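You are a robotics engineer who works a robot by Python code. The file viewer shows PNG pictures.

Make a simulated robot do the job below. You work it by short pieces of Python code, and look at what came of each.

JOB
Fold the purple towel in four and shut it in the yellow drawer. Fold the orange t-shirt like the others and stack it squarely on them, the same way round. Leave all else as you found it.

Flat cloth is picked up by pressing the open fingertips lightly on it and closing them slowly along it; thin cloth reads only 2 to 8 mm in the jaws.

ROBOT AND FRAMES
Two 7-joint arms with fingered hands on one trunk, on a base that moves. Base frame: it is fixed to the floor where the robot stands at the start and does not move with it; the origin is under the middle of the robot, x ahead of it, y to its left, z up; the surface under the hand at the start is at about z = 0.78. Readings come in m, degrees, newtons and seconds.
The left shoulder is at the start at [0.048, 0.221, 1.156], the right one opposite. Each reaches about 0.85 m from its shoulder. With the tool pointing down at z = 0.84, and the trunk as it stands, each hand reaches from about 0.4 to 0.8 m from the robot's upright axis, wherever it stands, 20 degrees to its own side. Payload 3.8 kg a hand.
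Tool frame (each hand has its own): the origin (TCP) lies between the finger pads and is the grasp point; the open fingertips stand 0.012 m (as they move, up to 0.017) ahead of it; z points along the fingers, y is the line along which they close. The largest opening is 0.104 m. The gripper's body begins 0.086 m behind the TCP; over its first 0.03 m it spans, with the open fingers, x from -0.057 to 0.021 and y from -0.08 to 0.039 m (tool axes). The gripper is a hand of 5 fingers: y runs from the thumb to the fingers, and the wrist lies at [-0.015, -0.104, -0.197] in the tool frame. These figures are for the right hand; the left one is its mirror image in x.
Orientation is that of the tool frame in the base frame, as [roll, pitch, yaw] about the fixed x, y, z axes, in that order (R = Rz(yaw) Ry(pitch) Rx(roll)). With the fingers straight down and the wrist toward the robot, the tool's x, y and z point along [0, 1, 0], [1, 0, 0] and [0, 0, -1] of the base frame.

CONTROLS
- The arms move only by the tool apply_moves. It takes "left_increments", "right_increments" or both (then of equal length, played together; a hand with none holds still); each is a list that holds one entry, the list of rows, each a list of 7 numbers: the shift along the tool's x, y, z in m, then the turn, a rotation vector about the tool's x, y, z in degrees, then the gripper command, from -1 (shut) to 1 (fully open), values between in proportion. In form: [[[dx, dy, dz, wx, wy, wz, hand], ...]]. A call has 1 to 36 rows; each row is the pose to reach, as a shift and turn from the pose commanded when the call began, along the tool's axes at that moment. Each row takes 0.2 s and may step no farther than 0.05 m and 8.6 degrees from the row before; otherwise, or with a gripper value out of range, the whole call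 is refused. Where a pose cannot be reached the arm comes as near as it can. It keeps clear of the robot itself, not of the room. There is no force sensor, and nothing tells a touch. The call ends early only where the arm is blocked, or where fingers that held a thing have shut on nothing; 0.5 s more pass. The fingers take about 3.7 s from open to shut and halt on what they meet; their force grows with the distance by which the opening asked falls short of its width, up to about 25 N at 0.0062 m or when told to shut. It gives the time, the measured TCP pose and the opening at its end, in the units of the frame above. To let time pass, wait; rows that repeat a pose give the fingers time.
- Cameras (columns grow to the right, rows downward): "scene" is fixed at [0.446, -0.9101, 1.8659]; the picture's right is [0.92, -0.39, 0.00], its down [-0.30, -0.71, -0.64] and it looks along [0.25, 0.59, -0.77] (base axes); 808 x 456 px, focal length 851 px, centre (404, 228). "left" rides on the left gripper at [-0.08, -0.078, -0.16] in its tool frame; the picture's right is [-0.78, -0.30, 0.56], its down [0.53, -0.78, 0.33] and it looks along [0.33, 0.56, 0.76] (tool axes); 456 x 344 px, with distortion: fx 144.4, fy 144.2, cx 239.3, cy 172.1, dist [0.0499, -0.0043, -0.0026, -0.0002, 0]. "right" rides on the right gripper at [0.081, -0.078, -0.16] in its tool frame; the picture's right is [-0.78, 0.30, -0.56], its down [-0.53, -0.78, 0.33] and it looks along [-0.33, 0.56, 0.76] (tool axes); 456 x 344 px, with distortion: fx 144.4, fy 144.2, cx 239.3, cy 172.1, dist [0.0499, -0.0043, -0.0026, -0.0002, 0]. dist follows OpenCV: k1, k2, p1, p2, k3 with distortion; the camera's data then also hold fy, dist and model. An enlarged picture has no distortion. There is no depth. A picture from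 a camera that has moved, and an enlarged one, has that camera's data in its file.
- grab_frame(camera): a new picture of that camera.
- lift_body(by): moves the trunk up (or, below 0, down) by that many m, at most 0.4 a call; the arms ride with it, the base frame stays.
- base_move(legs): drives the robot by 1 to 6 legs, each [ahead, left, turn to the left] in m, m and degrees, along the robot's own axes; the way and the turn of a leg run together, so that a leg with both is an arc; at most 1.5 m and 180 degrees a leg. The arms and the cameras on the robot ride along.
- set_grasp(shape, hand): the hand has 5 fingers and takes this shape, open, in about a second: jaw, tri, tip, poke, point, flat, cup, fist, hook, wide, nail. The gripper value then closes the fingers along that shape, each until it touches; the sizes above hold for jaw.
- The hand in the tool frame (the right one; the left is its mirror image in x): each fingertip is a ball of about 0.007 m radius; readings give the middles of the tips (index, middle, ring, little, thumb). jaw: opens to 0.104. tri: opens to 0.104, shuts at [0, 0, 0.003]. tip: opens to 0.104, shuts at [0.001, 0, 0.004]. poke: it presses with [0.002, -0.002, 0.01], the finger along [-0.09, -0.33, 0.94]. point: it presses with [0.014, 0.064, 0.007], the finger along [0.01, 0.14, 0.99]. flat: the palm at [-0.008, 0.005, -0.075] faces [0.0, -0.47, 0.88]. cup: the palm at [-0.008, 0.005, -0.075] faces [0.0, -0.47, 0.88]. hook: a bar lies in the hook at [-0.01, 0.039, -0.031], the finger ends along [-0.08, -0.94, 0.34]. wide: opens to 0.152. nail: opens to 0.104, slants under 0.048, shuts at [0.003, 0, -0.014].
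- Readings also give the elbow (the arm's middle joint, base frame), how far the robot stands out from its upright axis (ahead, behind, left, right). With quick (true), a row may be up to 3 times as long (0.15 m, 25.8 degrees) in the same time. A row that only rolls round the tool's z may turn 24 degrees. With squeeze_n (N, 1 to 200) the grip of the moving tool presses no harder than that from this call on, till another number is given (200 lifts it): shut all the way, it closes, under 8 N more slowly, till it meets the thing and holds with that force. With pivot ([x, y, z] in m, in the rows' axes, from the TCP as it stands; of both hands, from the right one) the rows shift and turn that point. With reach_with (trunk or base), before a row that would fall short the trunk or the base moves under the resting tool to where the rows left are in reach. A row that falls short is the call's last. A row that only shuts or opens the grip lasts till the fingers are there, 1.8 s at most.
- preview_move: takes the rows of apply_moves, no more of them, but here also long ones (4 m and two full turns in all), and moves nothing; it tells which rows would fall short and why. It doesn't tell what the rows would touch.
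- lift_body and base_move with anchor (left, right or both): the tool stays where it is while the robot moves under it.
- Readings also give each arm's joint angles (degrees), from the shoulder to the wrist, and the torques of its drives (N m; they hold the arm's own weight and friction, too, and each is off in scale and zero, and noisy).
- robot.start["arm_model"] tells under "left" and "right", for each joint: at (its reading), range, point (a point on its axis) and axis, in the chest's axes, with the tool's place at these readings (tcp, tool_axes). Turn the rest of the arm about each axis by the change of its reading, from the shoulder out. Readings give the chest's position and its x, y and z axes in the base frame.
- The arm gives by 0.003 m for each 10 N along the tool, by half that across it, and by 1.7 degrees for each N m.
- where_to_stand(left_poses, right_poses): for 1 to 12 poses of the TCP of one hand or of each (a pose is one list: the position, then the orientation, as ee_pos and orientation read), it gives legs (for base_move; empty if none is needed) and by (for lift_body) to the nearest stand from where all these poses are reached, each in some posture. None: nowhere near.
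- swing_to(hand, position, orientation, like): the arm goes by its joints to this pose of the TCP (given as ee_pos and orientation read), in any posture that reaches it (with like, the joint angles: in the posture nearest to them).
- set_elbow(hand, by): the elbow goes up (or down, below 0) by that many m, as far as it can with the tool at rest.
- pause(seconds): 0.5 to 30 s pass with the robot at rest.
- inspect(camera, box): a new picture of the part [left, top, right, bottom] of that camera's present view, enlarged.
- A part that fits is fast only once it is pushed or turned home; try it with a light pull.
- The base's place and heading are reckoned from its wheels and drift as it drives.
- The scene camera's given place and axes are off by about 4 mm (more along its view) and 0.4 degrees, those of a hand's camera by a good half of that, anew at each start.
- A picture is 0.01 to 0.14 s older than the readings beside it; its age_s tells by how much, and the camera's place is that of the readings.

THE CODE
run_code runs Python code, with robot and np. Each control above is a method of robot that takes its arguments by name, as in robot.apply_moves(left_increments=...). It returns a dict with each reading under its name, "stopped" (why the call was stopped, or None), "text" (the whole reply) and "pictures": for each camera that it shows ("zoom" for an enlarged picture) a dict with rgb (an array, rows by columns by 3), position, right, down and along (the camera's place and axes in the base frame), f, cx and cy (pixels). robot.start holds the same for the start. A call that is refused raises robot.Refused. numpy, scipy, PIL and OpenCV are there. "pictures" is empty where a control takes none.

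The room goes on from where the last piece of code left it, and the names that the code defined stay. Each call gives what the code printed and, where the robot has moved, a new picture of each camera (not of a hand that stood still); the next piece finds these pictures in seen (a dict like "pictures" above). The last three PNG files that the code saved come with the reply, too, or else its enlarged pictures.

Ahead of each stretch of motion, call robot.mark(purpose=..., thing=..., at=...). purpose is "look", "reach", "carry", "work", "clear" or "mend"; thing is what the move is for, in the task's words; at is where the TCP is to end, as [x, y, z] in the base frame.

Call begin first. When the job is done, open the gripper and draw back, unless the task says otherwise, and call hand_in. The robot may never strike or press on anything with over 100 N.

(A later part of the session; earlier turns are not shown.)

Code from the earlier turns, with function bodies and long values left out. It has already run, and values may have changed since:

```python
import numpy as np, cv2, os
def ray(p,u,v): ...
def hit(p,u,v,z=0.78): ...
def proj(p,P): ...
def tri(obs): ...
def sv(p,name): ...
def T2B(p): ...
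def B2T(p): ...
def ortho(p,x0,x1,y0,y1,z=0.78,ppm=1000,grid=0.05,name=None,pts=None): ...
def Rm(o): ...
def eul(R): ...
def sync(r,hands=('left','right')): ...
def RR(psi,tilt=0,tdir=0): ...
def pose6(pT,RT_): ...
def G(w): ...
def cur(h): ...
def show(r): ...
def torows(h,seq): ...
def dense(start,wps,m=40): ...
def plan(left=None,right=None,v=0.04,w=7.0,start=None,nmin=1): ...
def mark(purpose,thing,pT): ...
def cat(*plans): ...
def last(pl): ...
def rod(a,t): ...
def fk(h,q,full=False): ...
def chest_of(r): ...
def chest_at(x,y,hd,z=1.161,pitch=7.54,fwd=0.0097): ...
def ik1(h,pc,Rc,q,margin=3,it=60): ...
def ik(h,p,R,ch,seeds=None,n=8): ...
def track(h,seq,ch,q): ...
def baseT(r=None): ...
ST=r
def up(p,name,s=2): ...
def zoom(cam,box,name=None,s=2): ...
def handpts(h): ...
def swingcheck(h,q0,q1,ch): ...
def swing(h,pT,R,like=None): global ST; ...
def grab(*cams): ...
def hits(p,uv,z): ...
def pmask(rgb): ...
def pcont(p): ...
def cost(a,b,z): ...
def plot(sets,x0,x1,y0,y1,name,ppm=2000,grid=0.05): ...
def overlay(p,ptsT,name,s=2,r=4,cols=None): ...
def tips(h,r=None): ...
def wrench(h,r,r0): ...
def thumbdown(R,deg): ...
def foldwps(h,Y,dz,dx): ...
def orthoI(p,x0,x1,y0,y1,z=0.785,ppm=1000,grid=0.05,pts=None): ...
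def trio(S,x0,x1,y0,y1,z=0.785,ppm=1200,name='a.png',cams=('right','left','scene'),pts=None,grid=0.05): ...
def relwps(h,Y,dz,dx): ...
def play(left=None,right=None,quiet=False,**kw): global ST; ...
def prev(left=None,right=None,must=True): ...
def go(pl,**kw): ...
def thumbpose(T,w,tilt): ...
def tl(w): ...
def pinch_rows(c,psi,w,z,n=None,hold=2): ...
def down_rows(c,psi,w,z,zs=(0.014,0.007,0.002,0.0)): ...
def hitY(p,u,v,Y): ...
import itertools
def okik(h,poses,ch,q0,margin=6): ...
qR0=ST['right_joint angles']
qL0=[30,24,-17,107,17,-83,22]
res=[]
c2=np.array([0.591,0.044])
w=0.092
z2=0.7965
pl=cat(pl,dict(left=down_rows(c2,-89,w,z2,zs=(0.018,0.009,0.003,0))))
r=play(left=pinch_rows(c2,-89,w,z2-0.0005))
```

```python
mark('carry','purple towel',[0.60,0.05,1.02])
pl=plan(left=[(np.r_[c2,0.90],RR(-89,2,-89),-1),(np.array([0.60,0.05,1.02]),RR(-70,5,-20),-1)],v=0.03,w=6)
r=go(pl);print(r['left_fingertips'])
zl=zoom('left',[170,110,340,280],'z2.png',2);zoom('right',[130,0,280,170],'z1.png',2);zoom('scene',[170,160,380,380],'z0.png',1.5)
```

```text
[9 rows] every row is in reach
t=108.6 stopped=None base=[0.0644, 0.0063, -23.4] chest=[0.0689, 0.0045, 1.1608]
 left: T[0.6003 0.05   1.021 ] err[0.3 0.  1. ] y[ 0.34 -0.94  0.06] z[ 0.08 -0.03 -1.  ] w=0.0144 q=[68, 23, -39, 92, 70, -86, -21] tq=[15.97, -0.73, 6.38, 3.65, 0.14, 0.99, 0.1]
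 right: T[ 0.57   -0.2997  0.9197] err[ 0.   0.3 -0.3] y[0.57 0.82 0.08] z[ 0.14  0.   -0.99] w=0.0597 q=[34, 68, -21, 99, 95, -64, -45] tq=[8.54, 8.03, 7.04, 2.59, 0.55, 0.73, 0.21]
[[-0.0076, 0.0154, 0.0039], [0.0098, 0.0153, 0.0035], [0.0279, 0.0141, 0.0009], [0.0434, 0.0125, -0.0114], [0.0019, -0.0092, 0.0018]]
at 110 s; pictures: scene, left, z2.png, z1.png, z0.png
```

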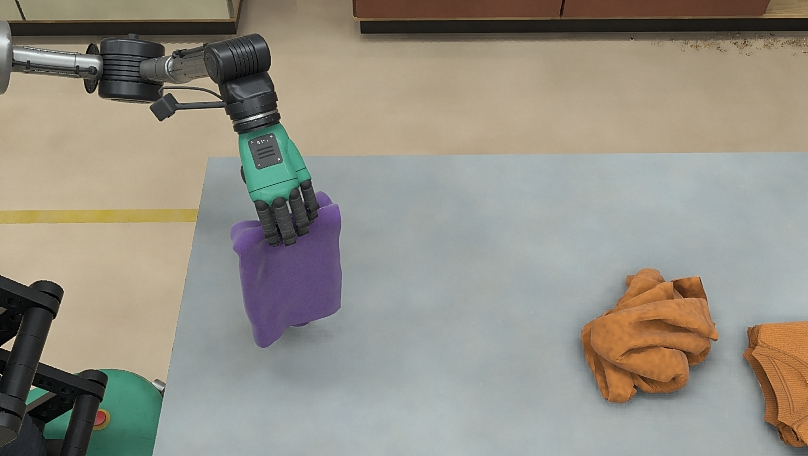

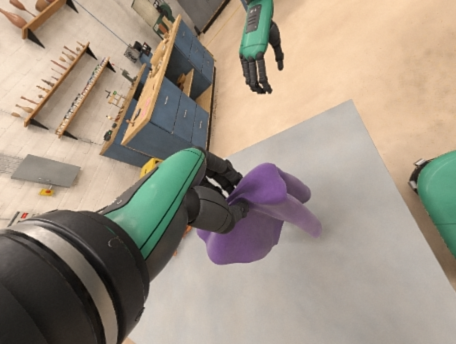

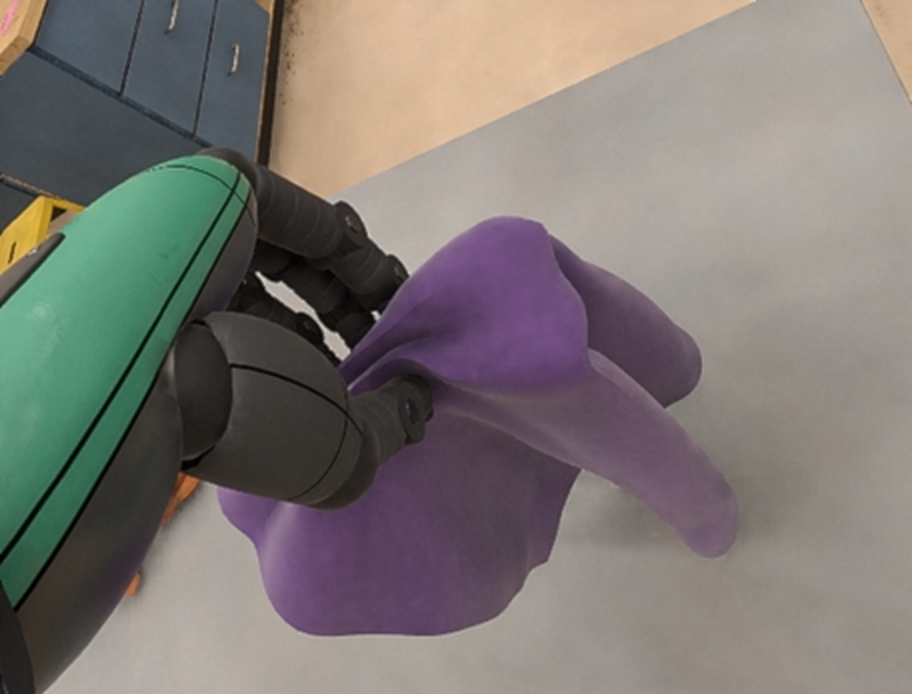

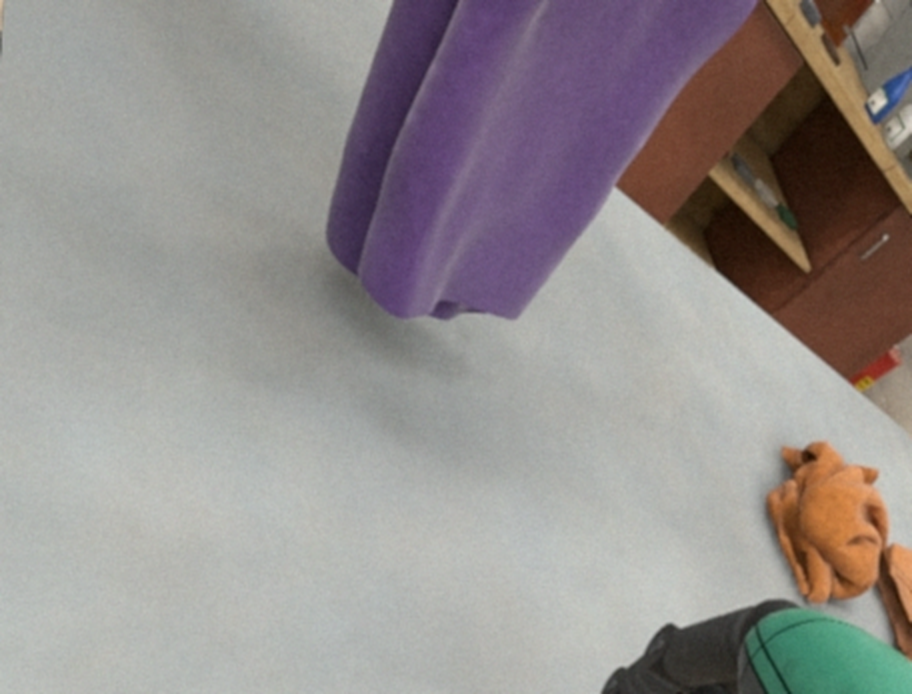

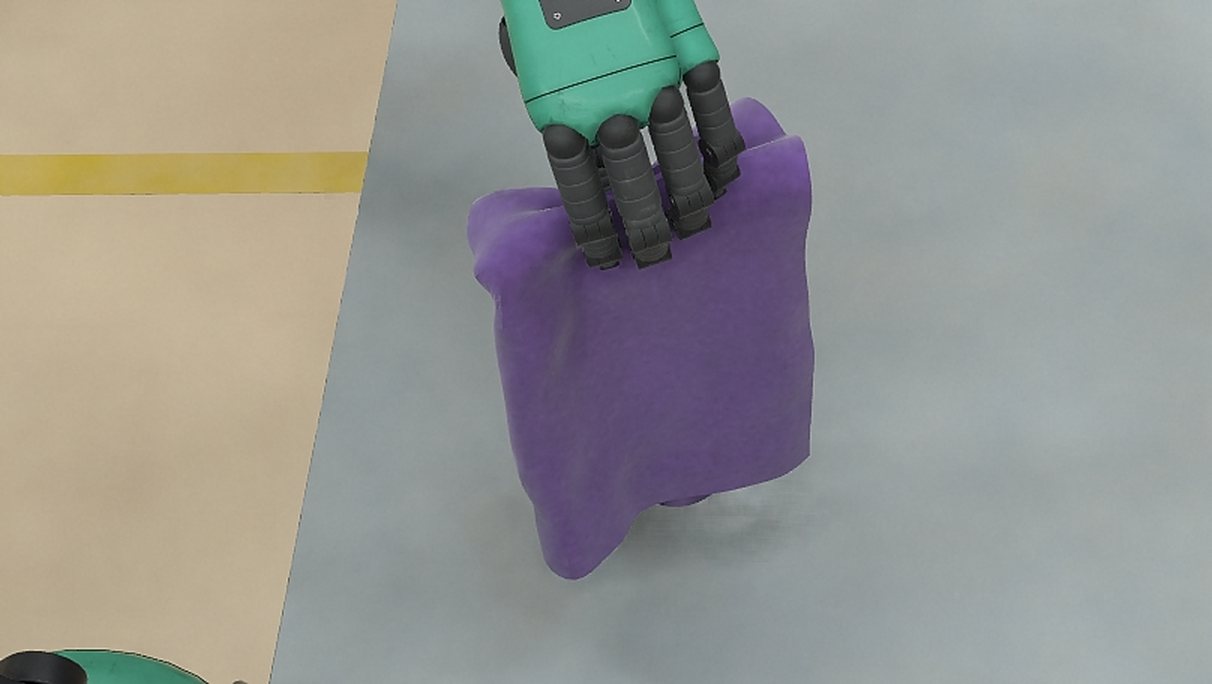

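```python
def drive(legs,**kw):
    global ST
    r=robot.base_move(legs=legs,**kw);ST=r;sync(r);show(r);print('baseT',np.round(baseT(),3),r['stands out'],r['text'].split('t:')[0][:300]);return r
mark('carry','purple towel',[0.67,-0.30,1.02])
r=drive([[-0.015,-0.63,29]])
S14=grab();up(S14['right'],'z0.png',3);zb=zoom('right',[100,40,300,200],'z1.png',2.5)
```

```text
t=114.1 stopped=None base=[-0.0498, -0.6052, 6.4] chest=[-0.0429, -0.6032, 1.1609]
 left: T[ 0.6552 -0.2878  1.0207] err[0. 0. 0.] y[ 0.76 -0.64  0.06] z[ 0.09  0.01 -1.  ] w=0.0106 q=[68, 23, -39, 93, 70, -86, -21] tq=[15.64, -0.21, 6.4, 4.02, 0.06, 1.19, 0.15]
 right: T[ 0.8033 -0.6055  0.9199] err[0. 0. 0.] y[0.08 0.99 0.08] z[ 0.12  0.07 -0.99] w=0.0597 q=[34, 68, -21, 99, 95, -64, -45] tq=[8.37, 8.08, 7.09, 2.77, 0.48, 0.74, 0.24]
baseT [ 0.192 -0.576 29.53 ] [0.61, 0.38, 0.39, 0.56]
at 115 s; pictures: scene, right, left, z0.png, z1.png
```

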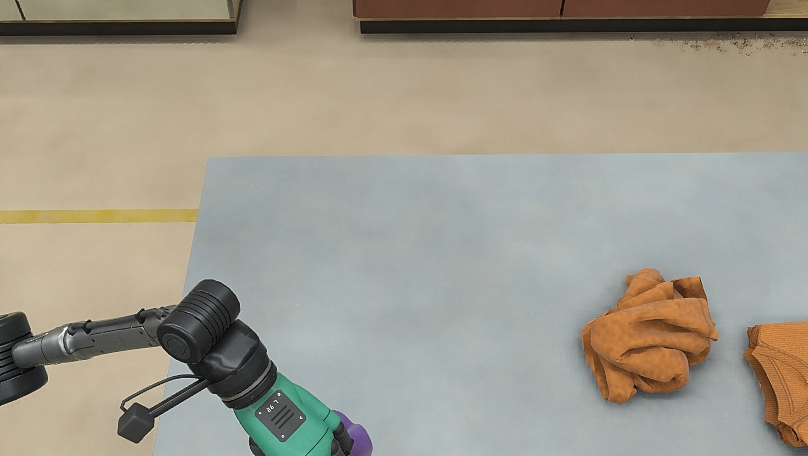

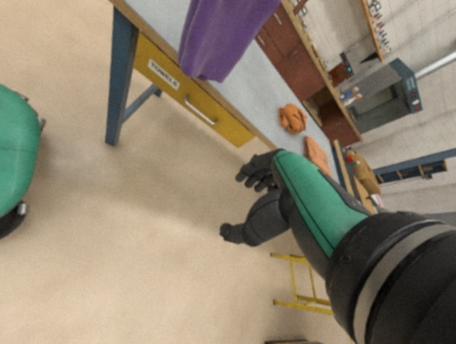

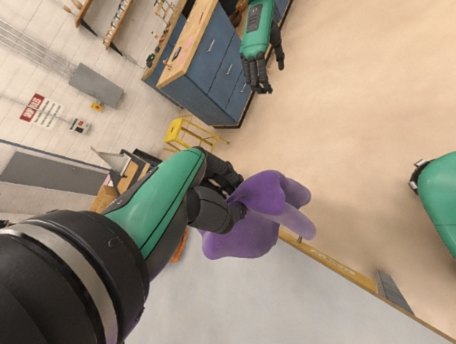

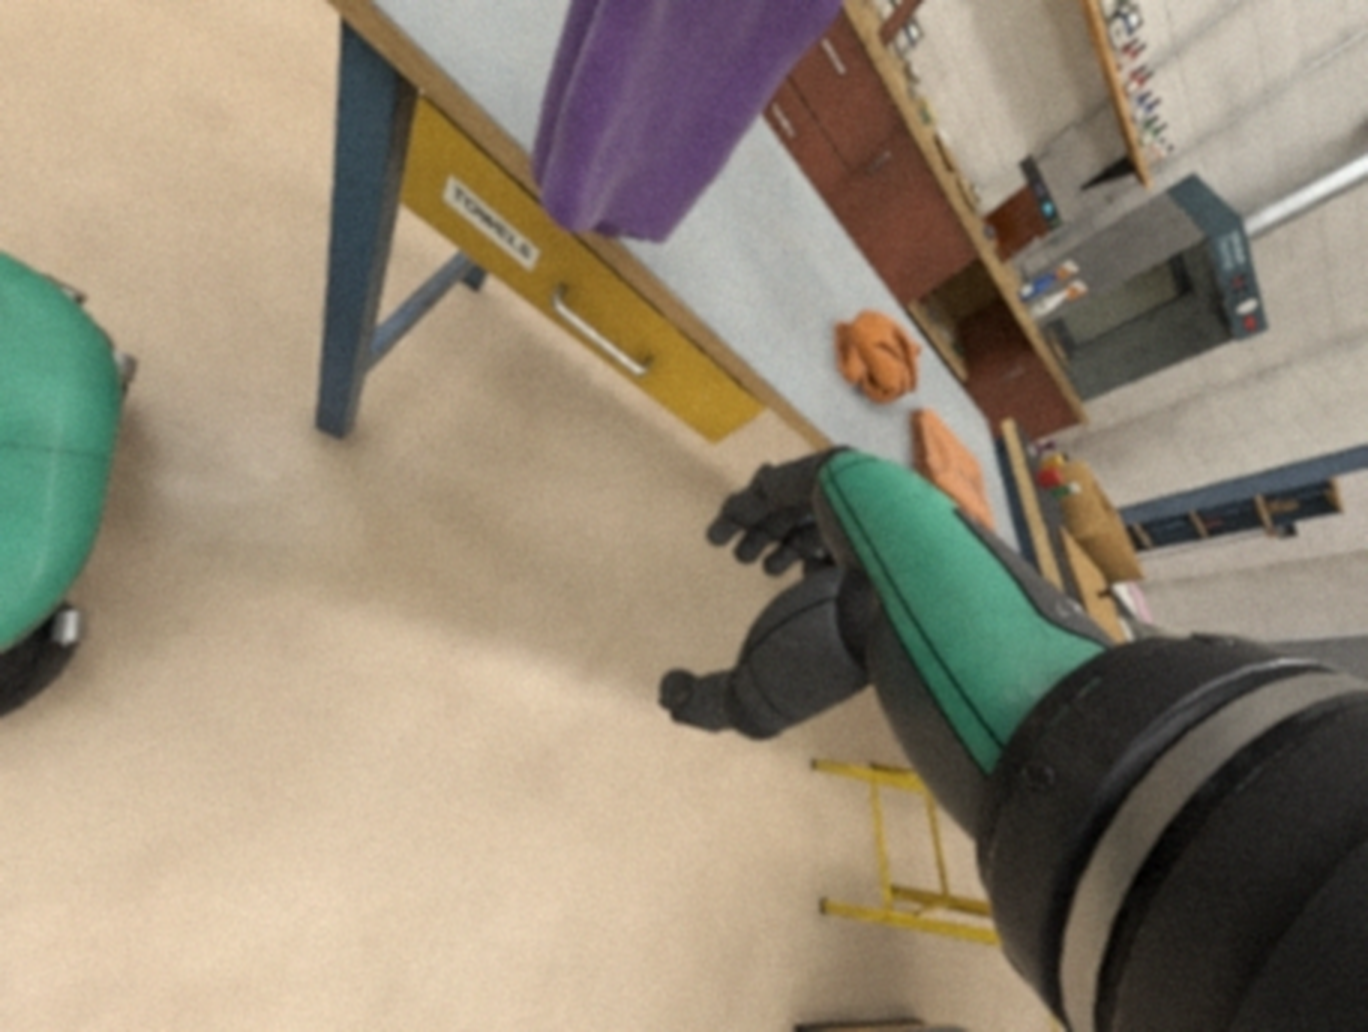

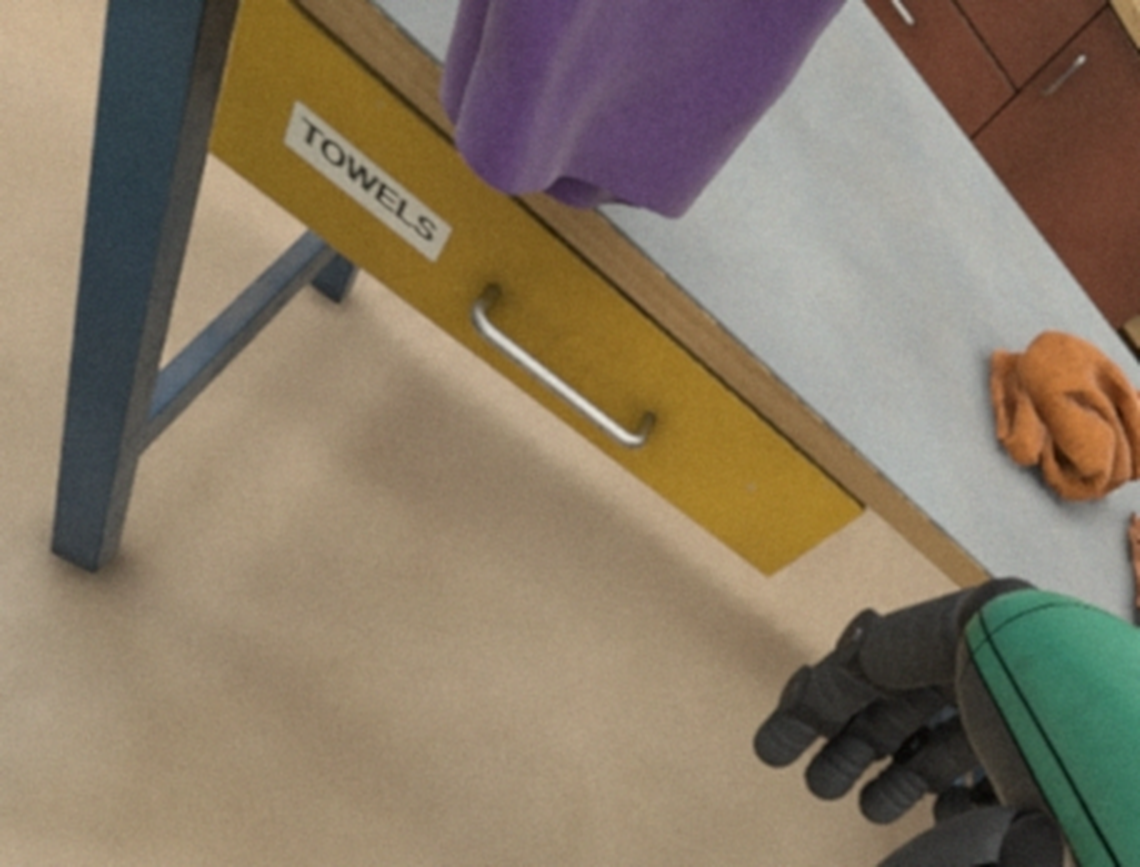

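```python
e1=B2T(hit(zb,620/2.5,229/2.5,0.787));e2=B2T(hit(zb,985/2.5,572/2.5,0.787));e0=B2T(hit(zb,380/2.5,8/2.5,0.787));print('edge',e0.round(3),e1.round(3),e2.round(3))
Yf=e1[1]+0.002
for n,(u,v) in dict(topR=(864,511),botR=(769,575),botL=(210,152),topL=(292,2),postL=(493,291),postR=(649,417),under=(750,412)).items(): print(n,hitY(zb,u/2.5,v/2.5,Yf).round(3))
zh_=hitY(zb,493/2.5,291/2.5,Yf)[2]
for n,(u,v) in dict(bL=(485,327),bM=(555,385),bR=(625,438)).items(): print(n,B2T(hit(zb,u/2.5,v/2.5,zh_)).round(3))
p=S14['right'];print('stool',[B2T(hit(p,u/3,v/3,0)).round(2) for u,v in((815,765),(823,906))],'bench',B2T(hit(p,800/3,1027/3,0)).round(2),'leg',B2T(hit(p,335/3,437/3,0)).round(2),B2T(hit(p,475/3,292/3,0)).round(2))
print('base front',[B2T(hit(p,u/3,v/3,z)).round(3) for u,v,z in((125,380,0.1),(118,400,0.25),(75,625,0.1))],baseT())
```

```text
edge [ 0.573 -0.227  0.787] [ 0.713 -0.221  0.787] [ 1.056 -0.213  0.787]
topR [ 0.95  -0.219  0.758]
botR [ 0.95  -0.219  0.653]
botL [ 0.519 -0.219  0.639]
topL [ 0.536 -0.219  0.751]
postL [ 0.677 -0.219  0.694]
postR [ 0.796 -0.219  0.697]
under [ 0.84  -0.219  0.755]
bL [ 0.685 -0.251  0.694]
bM [ 0.735 -0.251  0.694]
bR [ 0.788 -0.248  0.694]
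stool [array([ 2.07, -0.44,  0.  ]), array([ 2.13, -0.79,  0.  ])] bench [ 2.04 -1.02  0.  ] leg [ 0.49 -0.18  0.  ] [0.48 0.4  0.  ]
base front [array([ 0.293, -0.296,  0.1  ]), array([ 0.368, -0.383,  0.25 ]), array([ 0.464, -0.606,  0.1  ])] (np.float64(0.19193699125175104), np.float64(-0.5761139395894055), np.float64(29.53))
at 115 s; pictures: none, as the robot has not moved
```

```python
A=91.6;dp=np.array([np.cos(np.deg2rad(A)),np.sin(np.deg2rad(A)),0])
bar=np.array([0.724,-0.251,0.694])
c0,Rc0=chest_of(ST)
for tilt in(45,55):
  Rh=RR(A,tilt,A)
  for dz in(0,-0.05,-0.1,-0.15):
    ch=(c0+[0,0,dz],Rc0)
    g=bar+Rh@[0,0,0.011]
    eR,qs=okik('right',[(g-Rh[:,2]*0.08,Rh),(g,Rh),(g-dp*0.14,Rh),(g-dp*0.28,Rh)],ch,ST['right_joint angles'])
    eL,ql=okik('left',[([0.655,-0.288,1.02],cur('left')[1]),([0.85,-0.35,0.97],RR(0,15,0)),([0.83,-0.35,0.85],RR(0,15,0)),([0.66,-0.35,0.68],RR(0,25,0))],ch,ST['left_joint angles'])
    print(tilt,dz,round(eR,3),round(eL,3),qs[1].round(),qs[3].round(),ql[0].round(),ql[3].round())
```

```text
45 0 0.028 0.0 [  51.   -3.  -19.   15.  117.  -53. -125.] [  19.   29.  -11.   55.  123.  -69. -113.] [ 67.  23. -39.  93.  69. -86. -21.] [ 23.  18. -52.  86. -13. -26.  42.]
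45 -0.05 0.0 0.0 [  45.    2.  -24.   34.  114.  -50. -110.] [  14.   34.  -10.   70.  125.  -65. -104.] [ 74.  21. -38.  90.  72. -90. -19.] [ 28.  24. -56.  95.  -8. -34.  44.]
45 -0.1 0.0 0.0 [ 41.   8. -27.  53. 108. -45. -94.] [ 11.  38.  -8.  80. 125. -61. -96.] [ 80.  19. -36.  86.  73. -94. -18.] [ 33.  27. -58. 103.  -2. -41.  45.]
45 -0.15 0.0 0.0 [ 41.  12. -30.  64. 104. -43. -82.] [  9.  42.  -5.  89. 124. -59. -88.] [ 87.  16. -35.  81.  75. -98. -17.] [ 39.  30. -59. 109.   3. -48.  45.]
55 0 0.033 0.0 [  55.   -5.  -12.    8.  124.  -64. -138.] [  42.   20.  -11.    8.  125.  -92. -133.] [ 67.  23. -39.  93.  69. -86. -21.] [ 23.  18. -52.  86. -13. -26.  42.]
55 -0.05 0.005 0.0 [  53.   -3.  -16.   11.  124.  -62. -130.] [  16.   29.   -7.   59.  130.  -74. -112.] [ 74.  21. -38.  90.  72. -90. -19.] [ 28.  24. -56.  95.  -8. -34.  44.]
55 -0.1 0.0 0.0 [  41.    3.  -20.   43.  119.  -53. -111.] [  12.   32.   -5.   73.  131.  -69. -104.] [ 80.  19. -36.  86.  73. -94. -18.] [ 33.  27. -58. 103.  -2. -41.  45.]
55 -0.15 0.0 0.0 [ 39.   8. -23.  58. 115. -48. -99.] [  9.  36.  -2.  83. 131. -65. -97.] [ 87.  16. -35.  81.  75. -98. -17.] [ 39.  30. -59. 109.   3. -48.  45.]
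at 115 s; pictures: none, as the robot has not moved
```

```python
Rh=RR(A,52,A);g=bar+Rh@[0,0,0.011]
pre=g+Rh@[0,-0.005,-0.055]
mark('reach','yellow drawer',pre)
r=robot.lift_body(by=-0.10,anchor='left');ST=r;sync(r);show(r);print(r['stands out'],r['chest axes'])
pl=plan(right=[(pre+Rh@[0,0,-0.07]+[0.01,-0.02,-0.01],RR(A-2,45,A-4),G(0.04)),(pre,Rh,G(0.032))],v=0.04)
r=go(pl)
zb=zoom('right',[150,110,310,270]);overlay(zb,[bar+[dx,0,0] for dx in(-0.04,-0.02,0,0.02,0.04,0.06)]+list(tips('right')),'z1.png',2.5)
zl=zoom('left',[170,110,340,280],'z2.png',1.5)
```

```text
t=117.6 stopped=None base=[-0.0499, -0.605, 6.4] chest=[-0.0035, -0.5991, 1.0531]
 left: T[ 0.6552 -0.2883  1.0218] err[0. 0. 0.] y[ 0.76 -0.64  0.06] z[ 0.09  0.01 -1.  ] w=0.0106 q=[86, 20, -34, 95, 74, -98, -12] tq=[15.33, 0.16, 5.99, 2.88, -0.03, 1.1, 0.2]
 right: T[ 0.8033 -0.6059  0.8203] err[0. 0. 0.] y[0.08 0.99 0.08] z[ 0.12  0.07 -0.99] w=0.0597 q=[23, 68, 0, 108, 93, -68, -42] tq=[7.61, 8.21, 6.54, 2.11, 0.45, 0.71, 0.18]
[0.61, 0.38, 0.38, 0.56] [[0.9574, 0.1058, -0.2686], [-0.1098, 0.994, 0.0], [0.267, 0.0295, 0.9632]]
[11 rows] every row is in reach
t=120.6 stopped=None base=[-0.0499, -0.605, 6.4] chest=[-0.0032, -0.5991, 1.053]
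 left: T[ 0.6554 -0.2879  1.0209] err[ 0.2  0.4 -0.9] y[ 0.76 -0.64  0.06] z[ 0.09  0.01 -1.  ] w=0.0106 q=[86, 20, -34, 95, 74, -98, -12] tq=[15.16, -0.31, 5.89, 2.69, -0.11, 1.16, 0.16]
 right: T[ 0.7248 -0.288   0.7178] err[-0.2  0.7  0.7] y[-0.02  0.61  0.79] z[-0.02  0.79 -0.61] w=0.0334 q=[32, 13, -16, 79, 105, -49, -88] tq=[9.41, 1.14, 1.85, 9.26, 1.06, 0.1, 0.24]
at 121 s; pictures: scene, right, z1.png, z2.png
```

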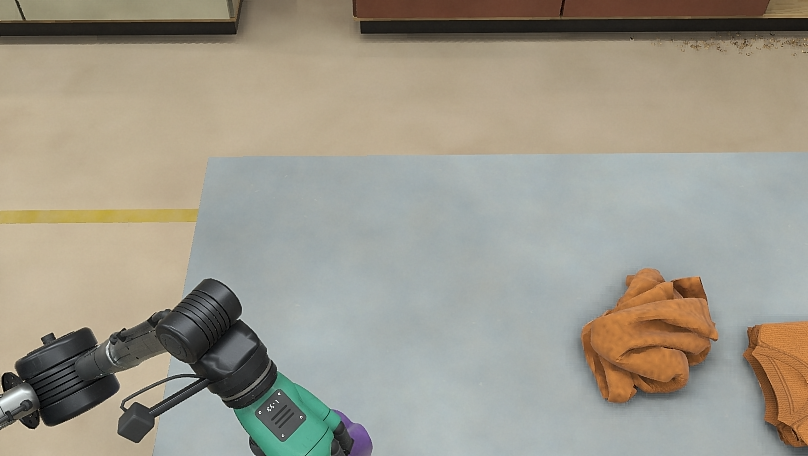

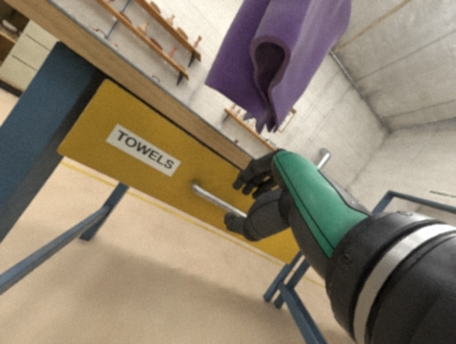

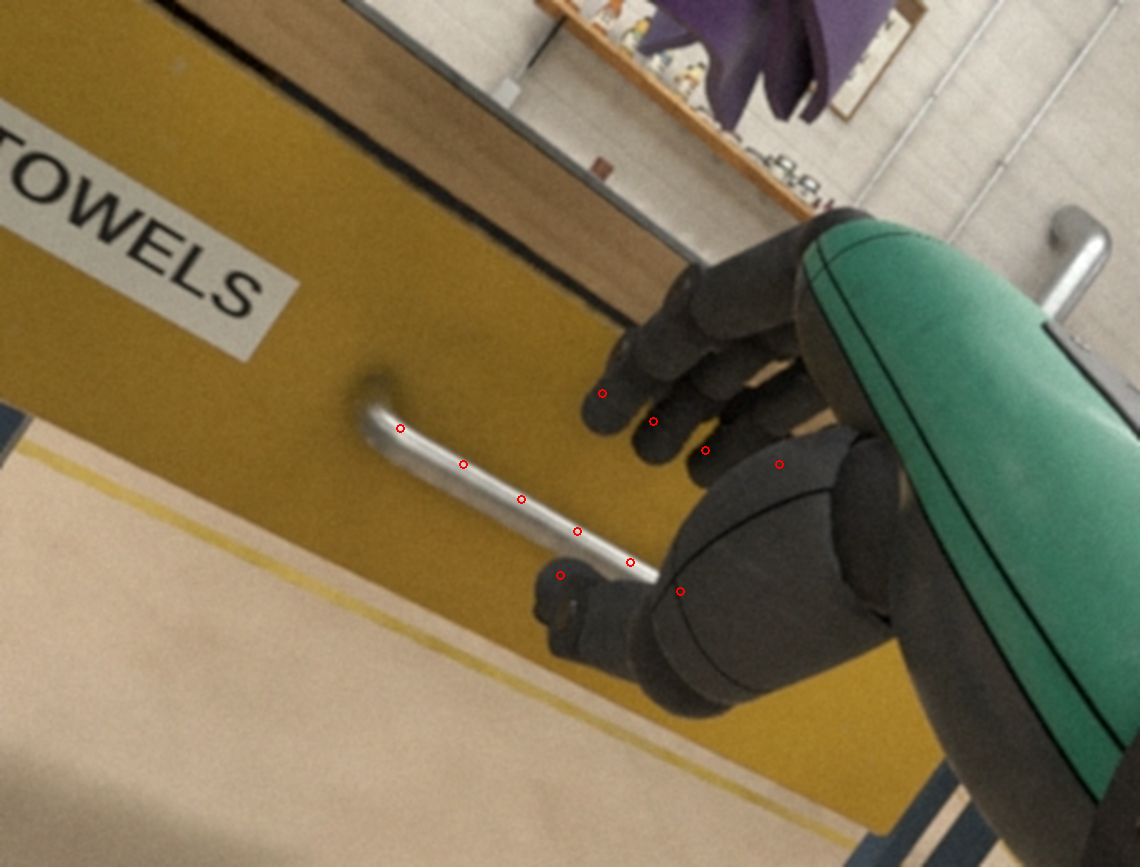

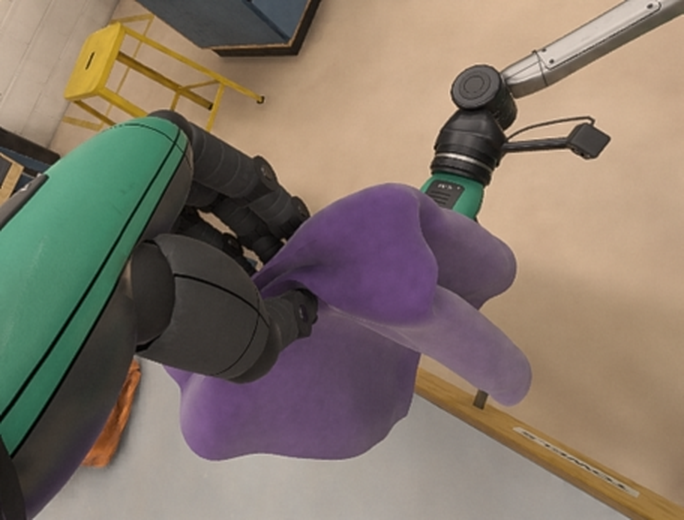

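```python
zt=zoom('right',[195,0,360,140],'z0.png',2.5)
r0=ST
mark('reach','yellow drawer',g)
pl=plan(right=[(g+Rh@[0,-0.005,-0.012],Rh,G(0.028)),(g+Rh@[0,-0.003,0],Rh,G(0.024))],v=0.02)
pl['right']+=[(g+Rh@[0,-0.001,0],Rh,G(0.014)),(g,Rh,-1),(g,Rh,-1),(g,Rh,-1)]
r=go(pl);print(r['right_fingertips'],wrench('right',r,r0))
zb=zoom('right',[180,140,290,250],'z1.png',1.5)
```

```text
[8 rows] every row is in reach
t=123.4 stopped=None base=[-0.0499, -0.605, 6.4] chest=[-0.0017, -0.5988, 1.0527]
 left: T[ 0.6562 -0.2871  1.0201] err[ 1.   1.2 -1.7] y[ 0.76 -0.64  0.06] z[ 0.09  0.01 -1.  ] w=0.0106 q=[86, 20, -34, 95, 74, -98, -12] tq=[16.13, -0.8, 5.89, 2.7, -0.11, 1.1, 0.16]
 right: T[ 0.724  -0.2417  0.6851] err[ 0.3  0.6 -2.1] y[-0.02  0.61  0.79] z[-0.02  0.79 -0.61] w=0.0 q=[38, 8, -21, 65, 109, -47, -97] tq=[15.7, -2.18, 4.9, 15.88, 3.96, 0.05, 0.3]
[[0.0068, 0.0026, 0.003], [-0.0118, 0.0018, 0.0007], [-0.0269, 0.001, 0.0019], [-0.0429, 0.0069, -0.012], [-0.001, -0.0052, 0.0021]] [ -1.    0.2 -15.2]
at 124 s; pictures: scene, right, z0.png, z1.png
```

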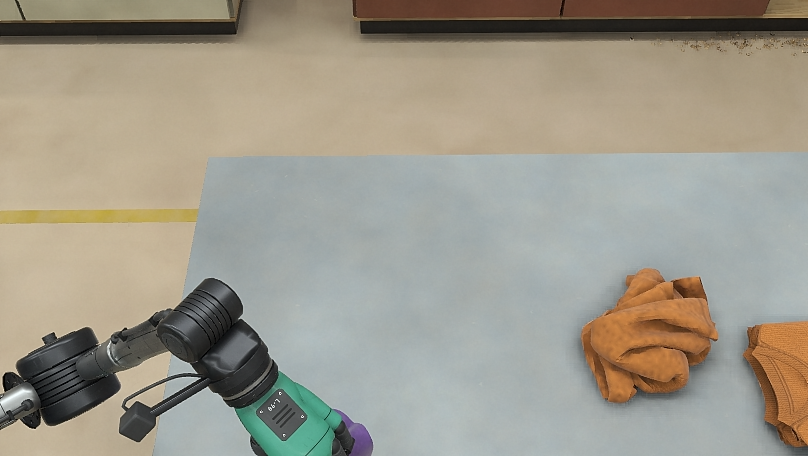

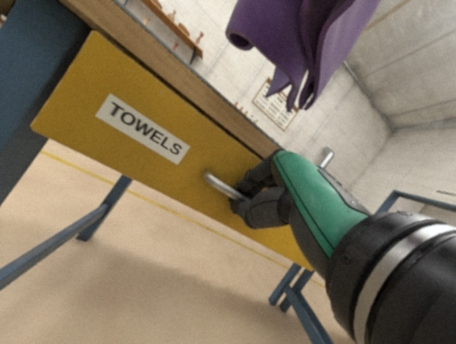

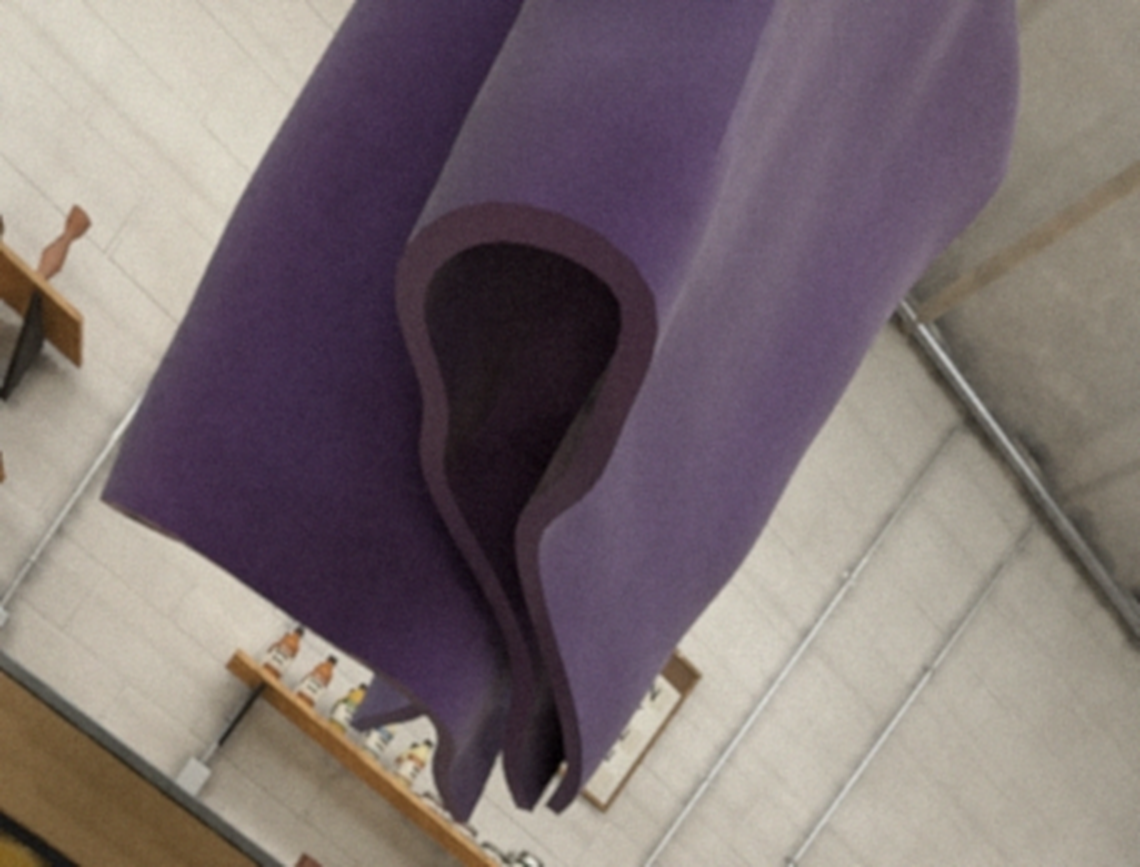

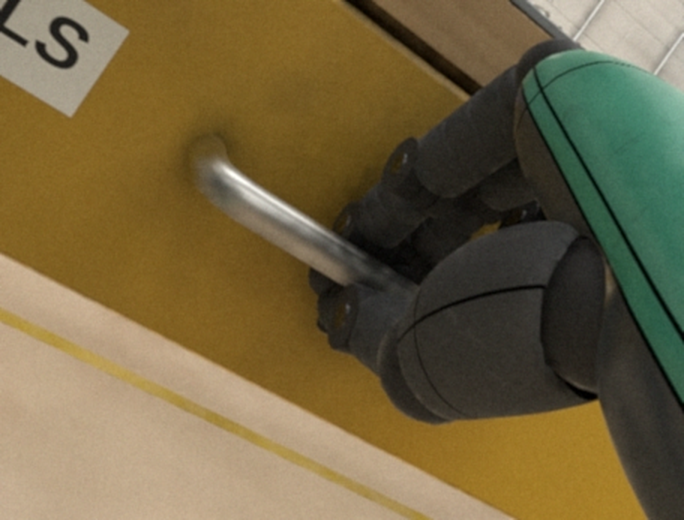

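```python
g=g+[0,0,-0.004]
mark('work','yellow drawer',g-dp*0.26)
r=go(plan(right=[(g-dp*0.05,Rh,-1)],v=0.016));f=wrench('right',r,r0);print(f)
assert np.linalg.norm(B2T(r['right_ee_pos'])-cur('right')[0])<0.008
r=go(plan(right=[(g-dp*0.26,Rh,-1)],v=0.028));print(wrench('right',r,r0))
S15=grab();up(S15['left'],'z0.png',2.5);up(S15['right'],'z1.png',2)
```

```text
[5 rows] every row is in reach
t=125.2 stopped=None base=[-0.0499, -0.605, 6.4] chest=[-0.0021, -0.5989, 1.0533]
 left: T[ 0.656  -0.2873  1.0199] err[ 0.8  1.  -1.9] y[ 0.76 -0.64  0.06] z[ 0.09  0.01 -1.  ] w=0.0106 q=[86, 20, -34, 95, 74, -98, -12] tq=[15.56, -0.06, 5.7, 2.6, -0.13, 1.12, 0.15]
 right: T[ 0.7254 -0.29    0.6849] err[0.3 2.3 1.7] y[-0.02  0.61  0.79] z[-0.02  0.79 -0.61] w=0.0 q=[33, 13, -18, 73, 110, -50, -96] tq=[12.88, 1.33, 4.87, 12.46, 3.06, 0.07, 0.33]
[ -0.9   5.5 -10.5]
[9 rows] every row is in reach
t=127.6 stopped=None base=[-0.0499, -0.605, 6.4] chest=[-0.0022, -0.5991, 1.053]
 left: T[ 0.6559 -0.2876  1.0199] err[ 0.7  0.7 -1.9] y[ 0.76 -0.64  0.06] z[ 0.09  0.01 -1.  ] w=0.0106 q=[86, 20, -34, 95, 74, -98, -12] tq=[15.95, -0.1, 5.77, 2.67, -0.11, 1.11, 0.15]
 right: T[ 0.7306 -0.4999  0.6841] err[-0.4  2.3  0.9] y[-0.03  0.61  0.79] z[-0.02  0.79 -0.61] w=0.0 q=[11, 31, 0, 86, 124, -65, -99] tq=[9.47, 6.91, 7.5, 9.76, 3.59, 0.41, 0.33]
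[ -3.3  16.6 -12.7]
at 128 s; pictures: scene, right, z0.png, z1.png
```

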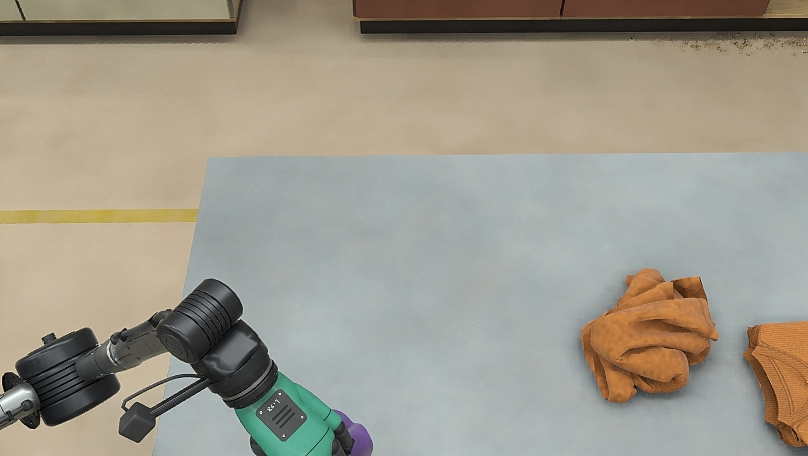

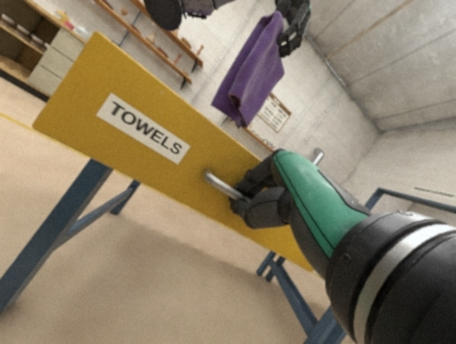

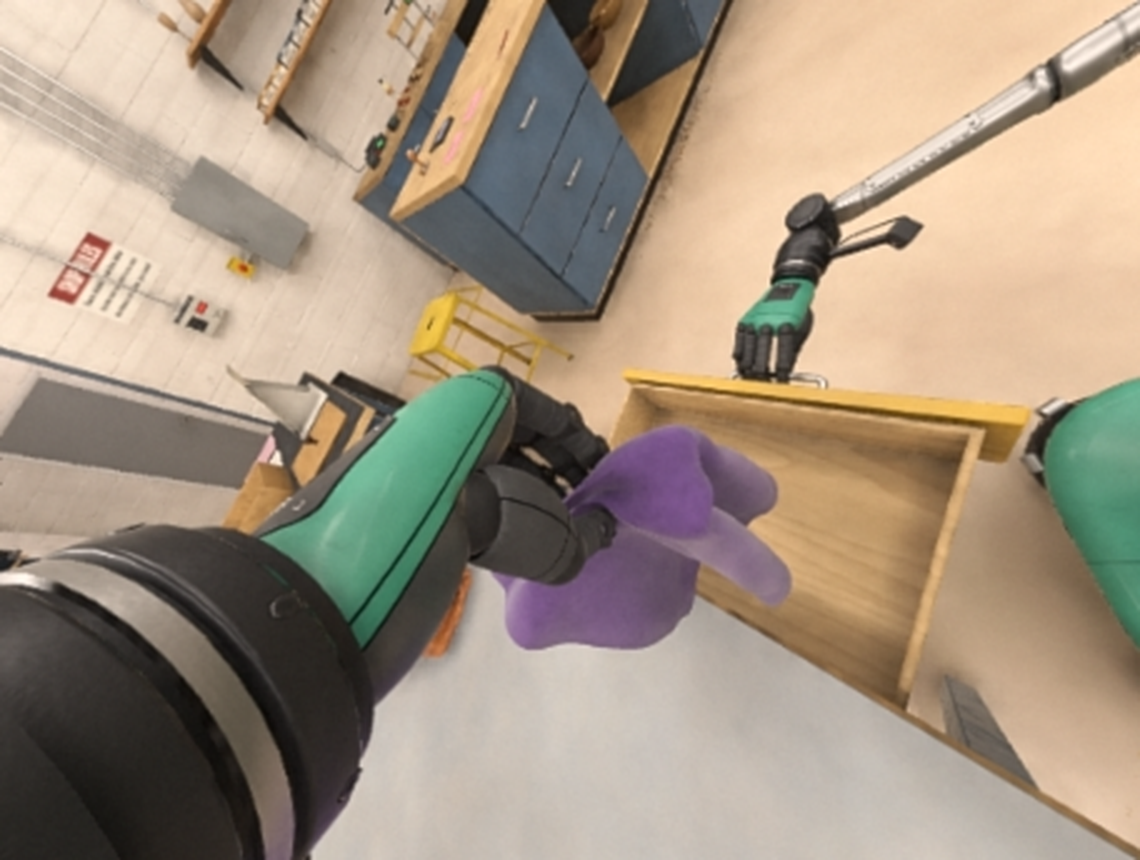

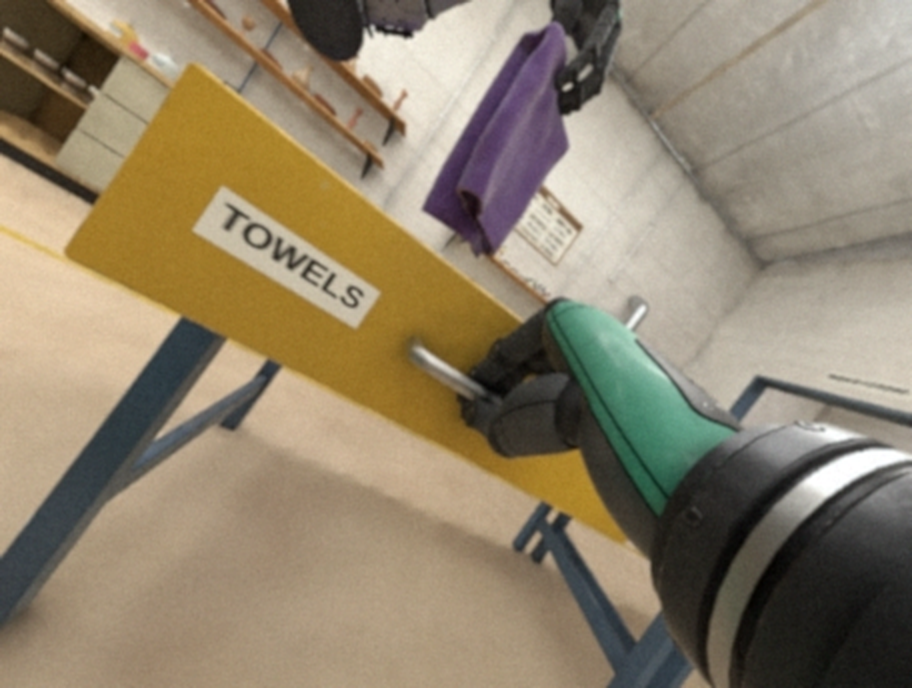

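```python
zd=zoom('left',[235,130,425,300],'z0.png',2.5)
```

```text
at 128 s; pictures: z0.png
```

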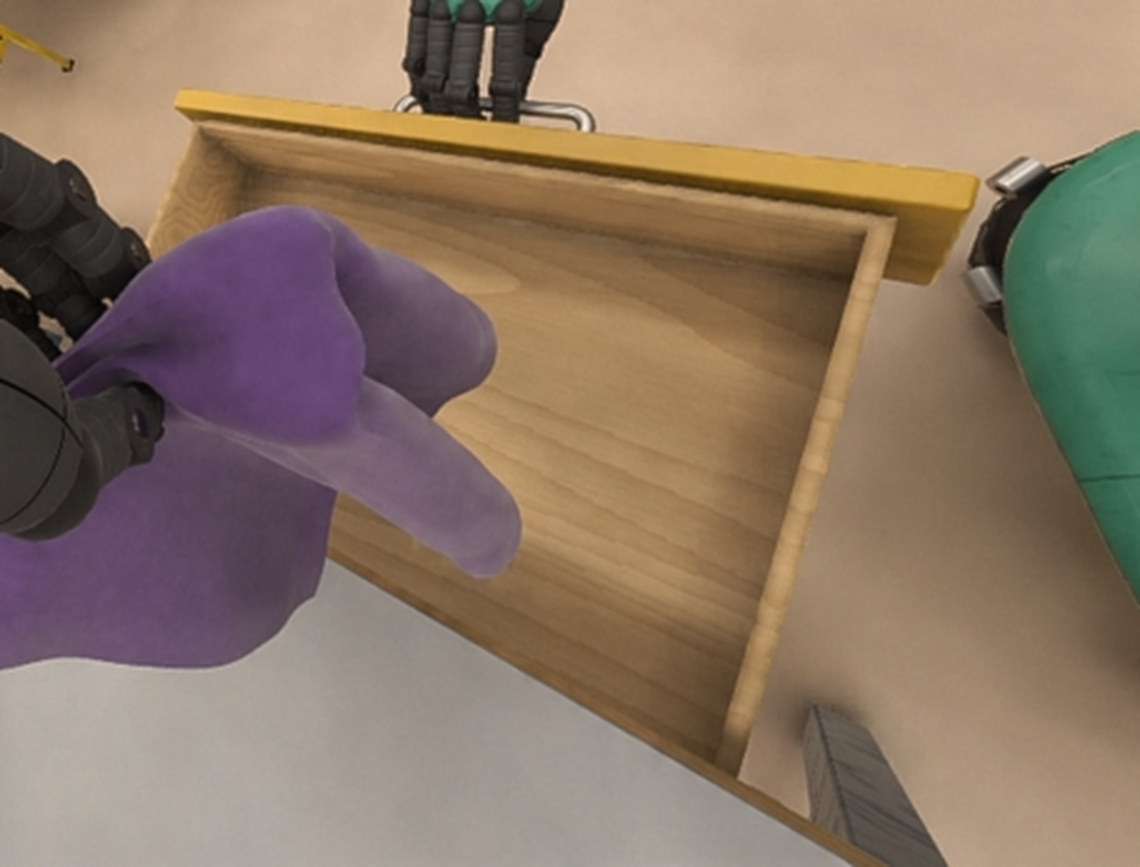

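```python
print('cam',B2T(zd['position']).round(3))
H=lambda p,u,v,z,s=2.5: B2T(hit(p,u/s,v/s,z)).round(3)
print('table edge',H(zd,400,598,0.783),H(zd,850,866,0.783))
print('front top outer',H(zd,182,90,0.75),H(zd,978,176,0.75),' inner',H(zd,176,106,0.75),H(zd,972,208,0.75))
Yi=H(zd,972,208,0.75)[1];Yi2=H(zd,176,106,0.75)[1]
print('front bottom',hitY(zd,930/2.5,285/2.5,Yi).round(3),'box top outer near',hitY(zd,896/2.5,218/2.5,Yi).round(3),'far',hitY(zd,197/2.5,122/2.5,Yi2).round(3))
zt=hitY(zd,896/2.5,218/2.5,Yi)[2]
a=H(zd,868,232,zt);b=H(zd,205,128,zt);print('inner top',a,b,H(zd,715,760,zt))
print('floor corners',hitY(zd,250/2.5,168/2.5,b[1]).round(3),hitY(zd,845/2.5,285/2.5,a[1]).round(3))
```

```text
cam [ 0.53  -0.302  1.169]
table edge [ 0.651 -0.223  0.783] [ 0.496 -0.226  0.783]
front top outer [ 0.948 -0.469  0.75 ] [ 0.515 -0.48   0.75 ]  inner [ 0.947 -0.454  0.75 ] [ 0.514 -0.466  0.75 ]
front bottom [ 0.515 -0.466  0.64 ] box top outer near [ 0.534 -0.466  0.726] far [ 0.945 -0.454  0.722]
inner top [ 0.541 -0.457  0.726] [ 0.93  -0.449  0.726] [ 0.534 -0.223  0.726]
floor corners [ 0.941 -0.449  0.637] [ 0.545 -0.457  0.639]
at 128 s; pictures: none, as the robot has not moved
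```

```python
mark('carry','purple towel',[0.675,-0.347,0.69])
pl=plan(left=[(np.array([0.80,-0.335,1.0]),RR(-12,8,0),-1),(np.array([0.865,-0.342,0.92]),RR(1.5,10,1.5),-1)],v=0.03,w=6)
pl=cat(pl,plan(start=last(pl),left=[(np.array([0.852,-0.342,0.855]),RR(1.5,13,1.5),-1),(np.array([0.77,-0.344,0.775]),RR(1.5,20,1.5),-1),(np.array([0.675,-0.347,0.69]),RR(1.5,28,1.5),-1)],v=0.025))
r=go(pl)
zd=zoom('left',[170,60,400,290],'z0.png',2.5)
```

```text
[26 rows] every row is in reach
t=133.3 stopped=None base=[-0.0498, -0.605, 6.4] chest=[-0.0024, -0.5991, 1.0531]
 left: T[ 0.6745 -0.3467  0.6887] err[-0.5  0.3 -1.3] y[0.88 0.02 0.47] z[ 0.47  0.01 -0.88] w=0.0072 q=[52, 34, -74, 111, -11, -47, 66] tq=[10.58, -0.04, 6.36, 5.59, -0.97, 0.72, 0.17]
 right: T[ 0.7307 -0.5001  0.6841] err[-0.3  2.2  0.9] y[-0.03  0.61  0.79] z[-0.02  0.79 -0.61] w=0.0 q=[11, 31, 0, 86, 124, -65, -99] tq=[9.16, 6.63, 7.34, 10.06, 3.59, 0.45, 0.31]
at 133 s; pictures: scene, left, z0.png
```

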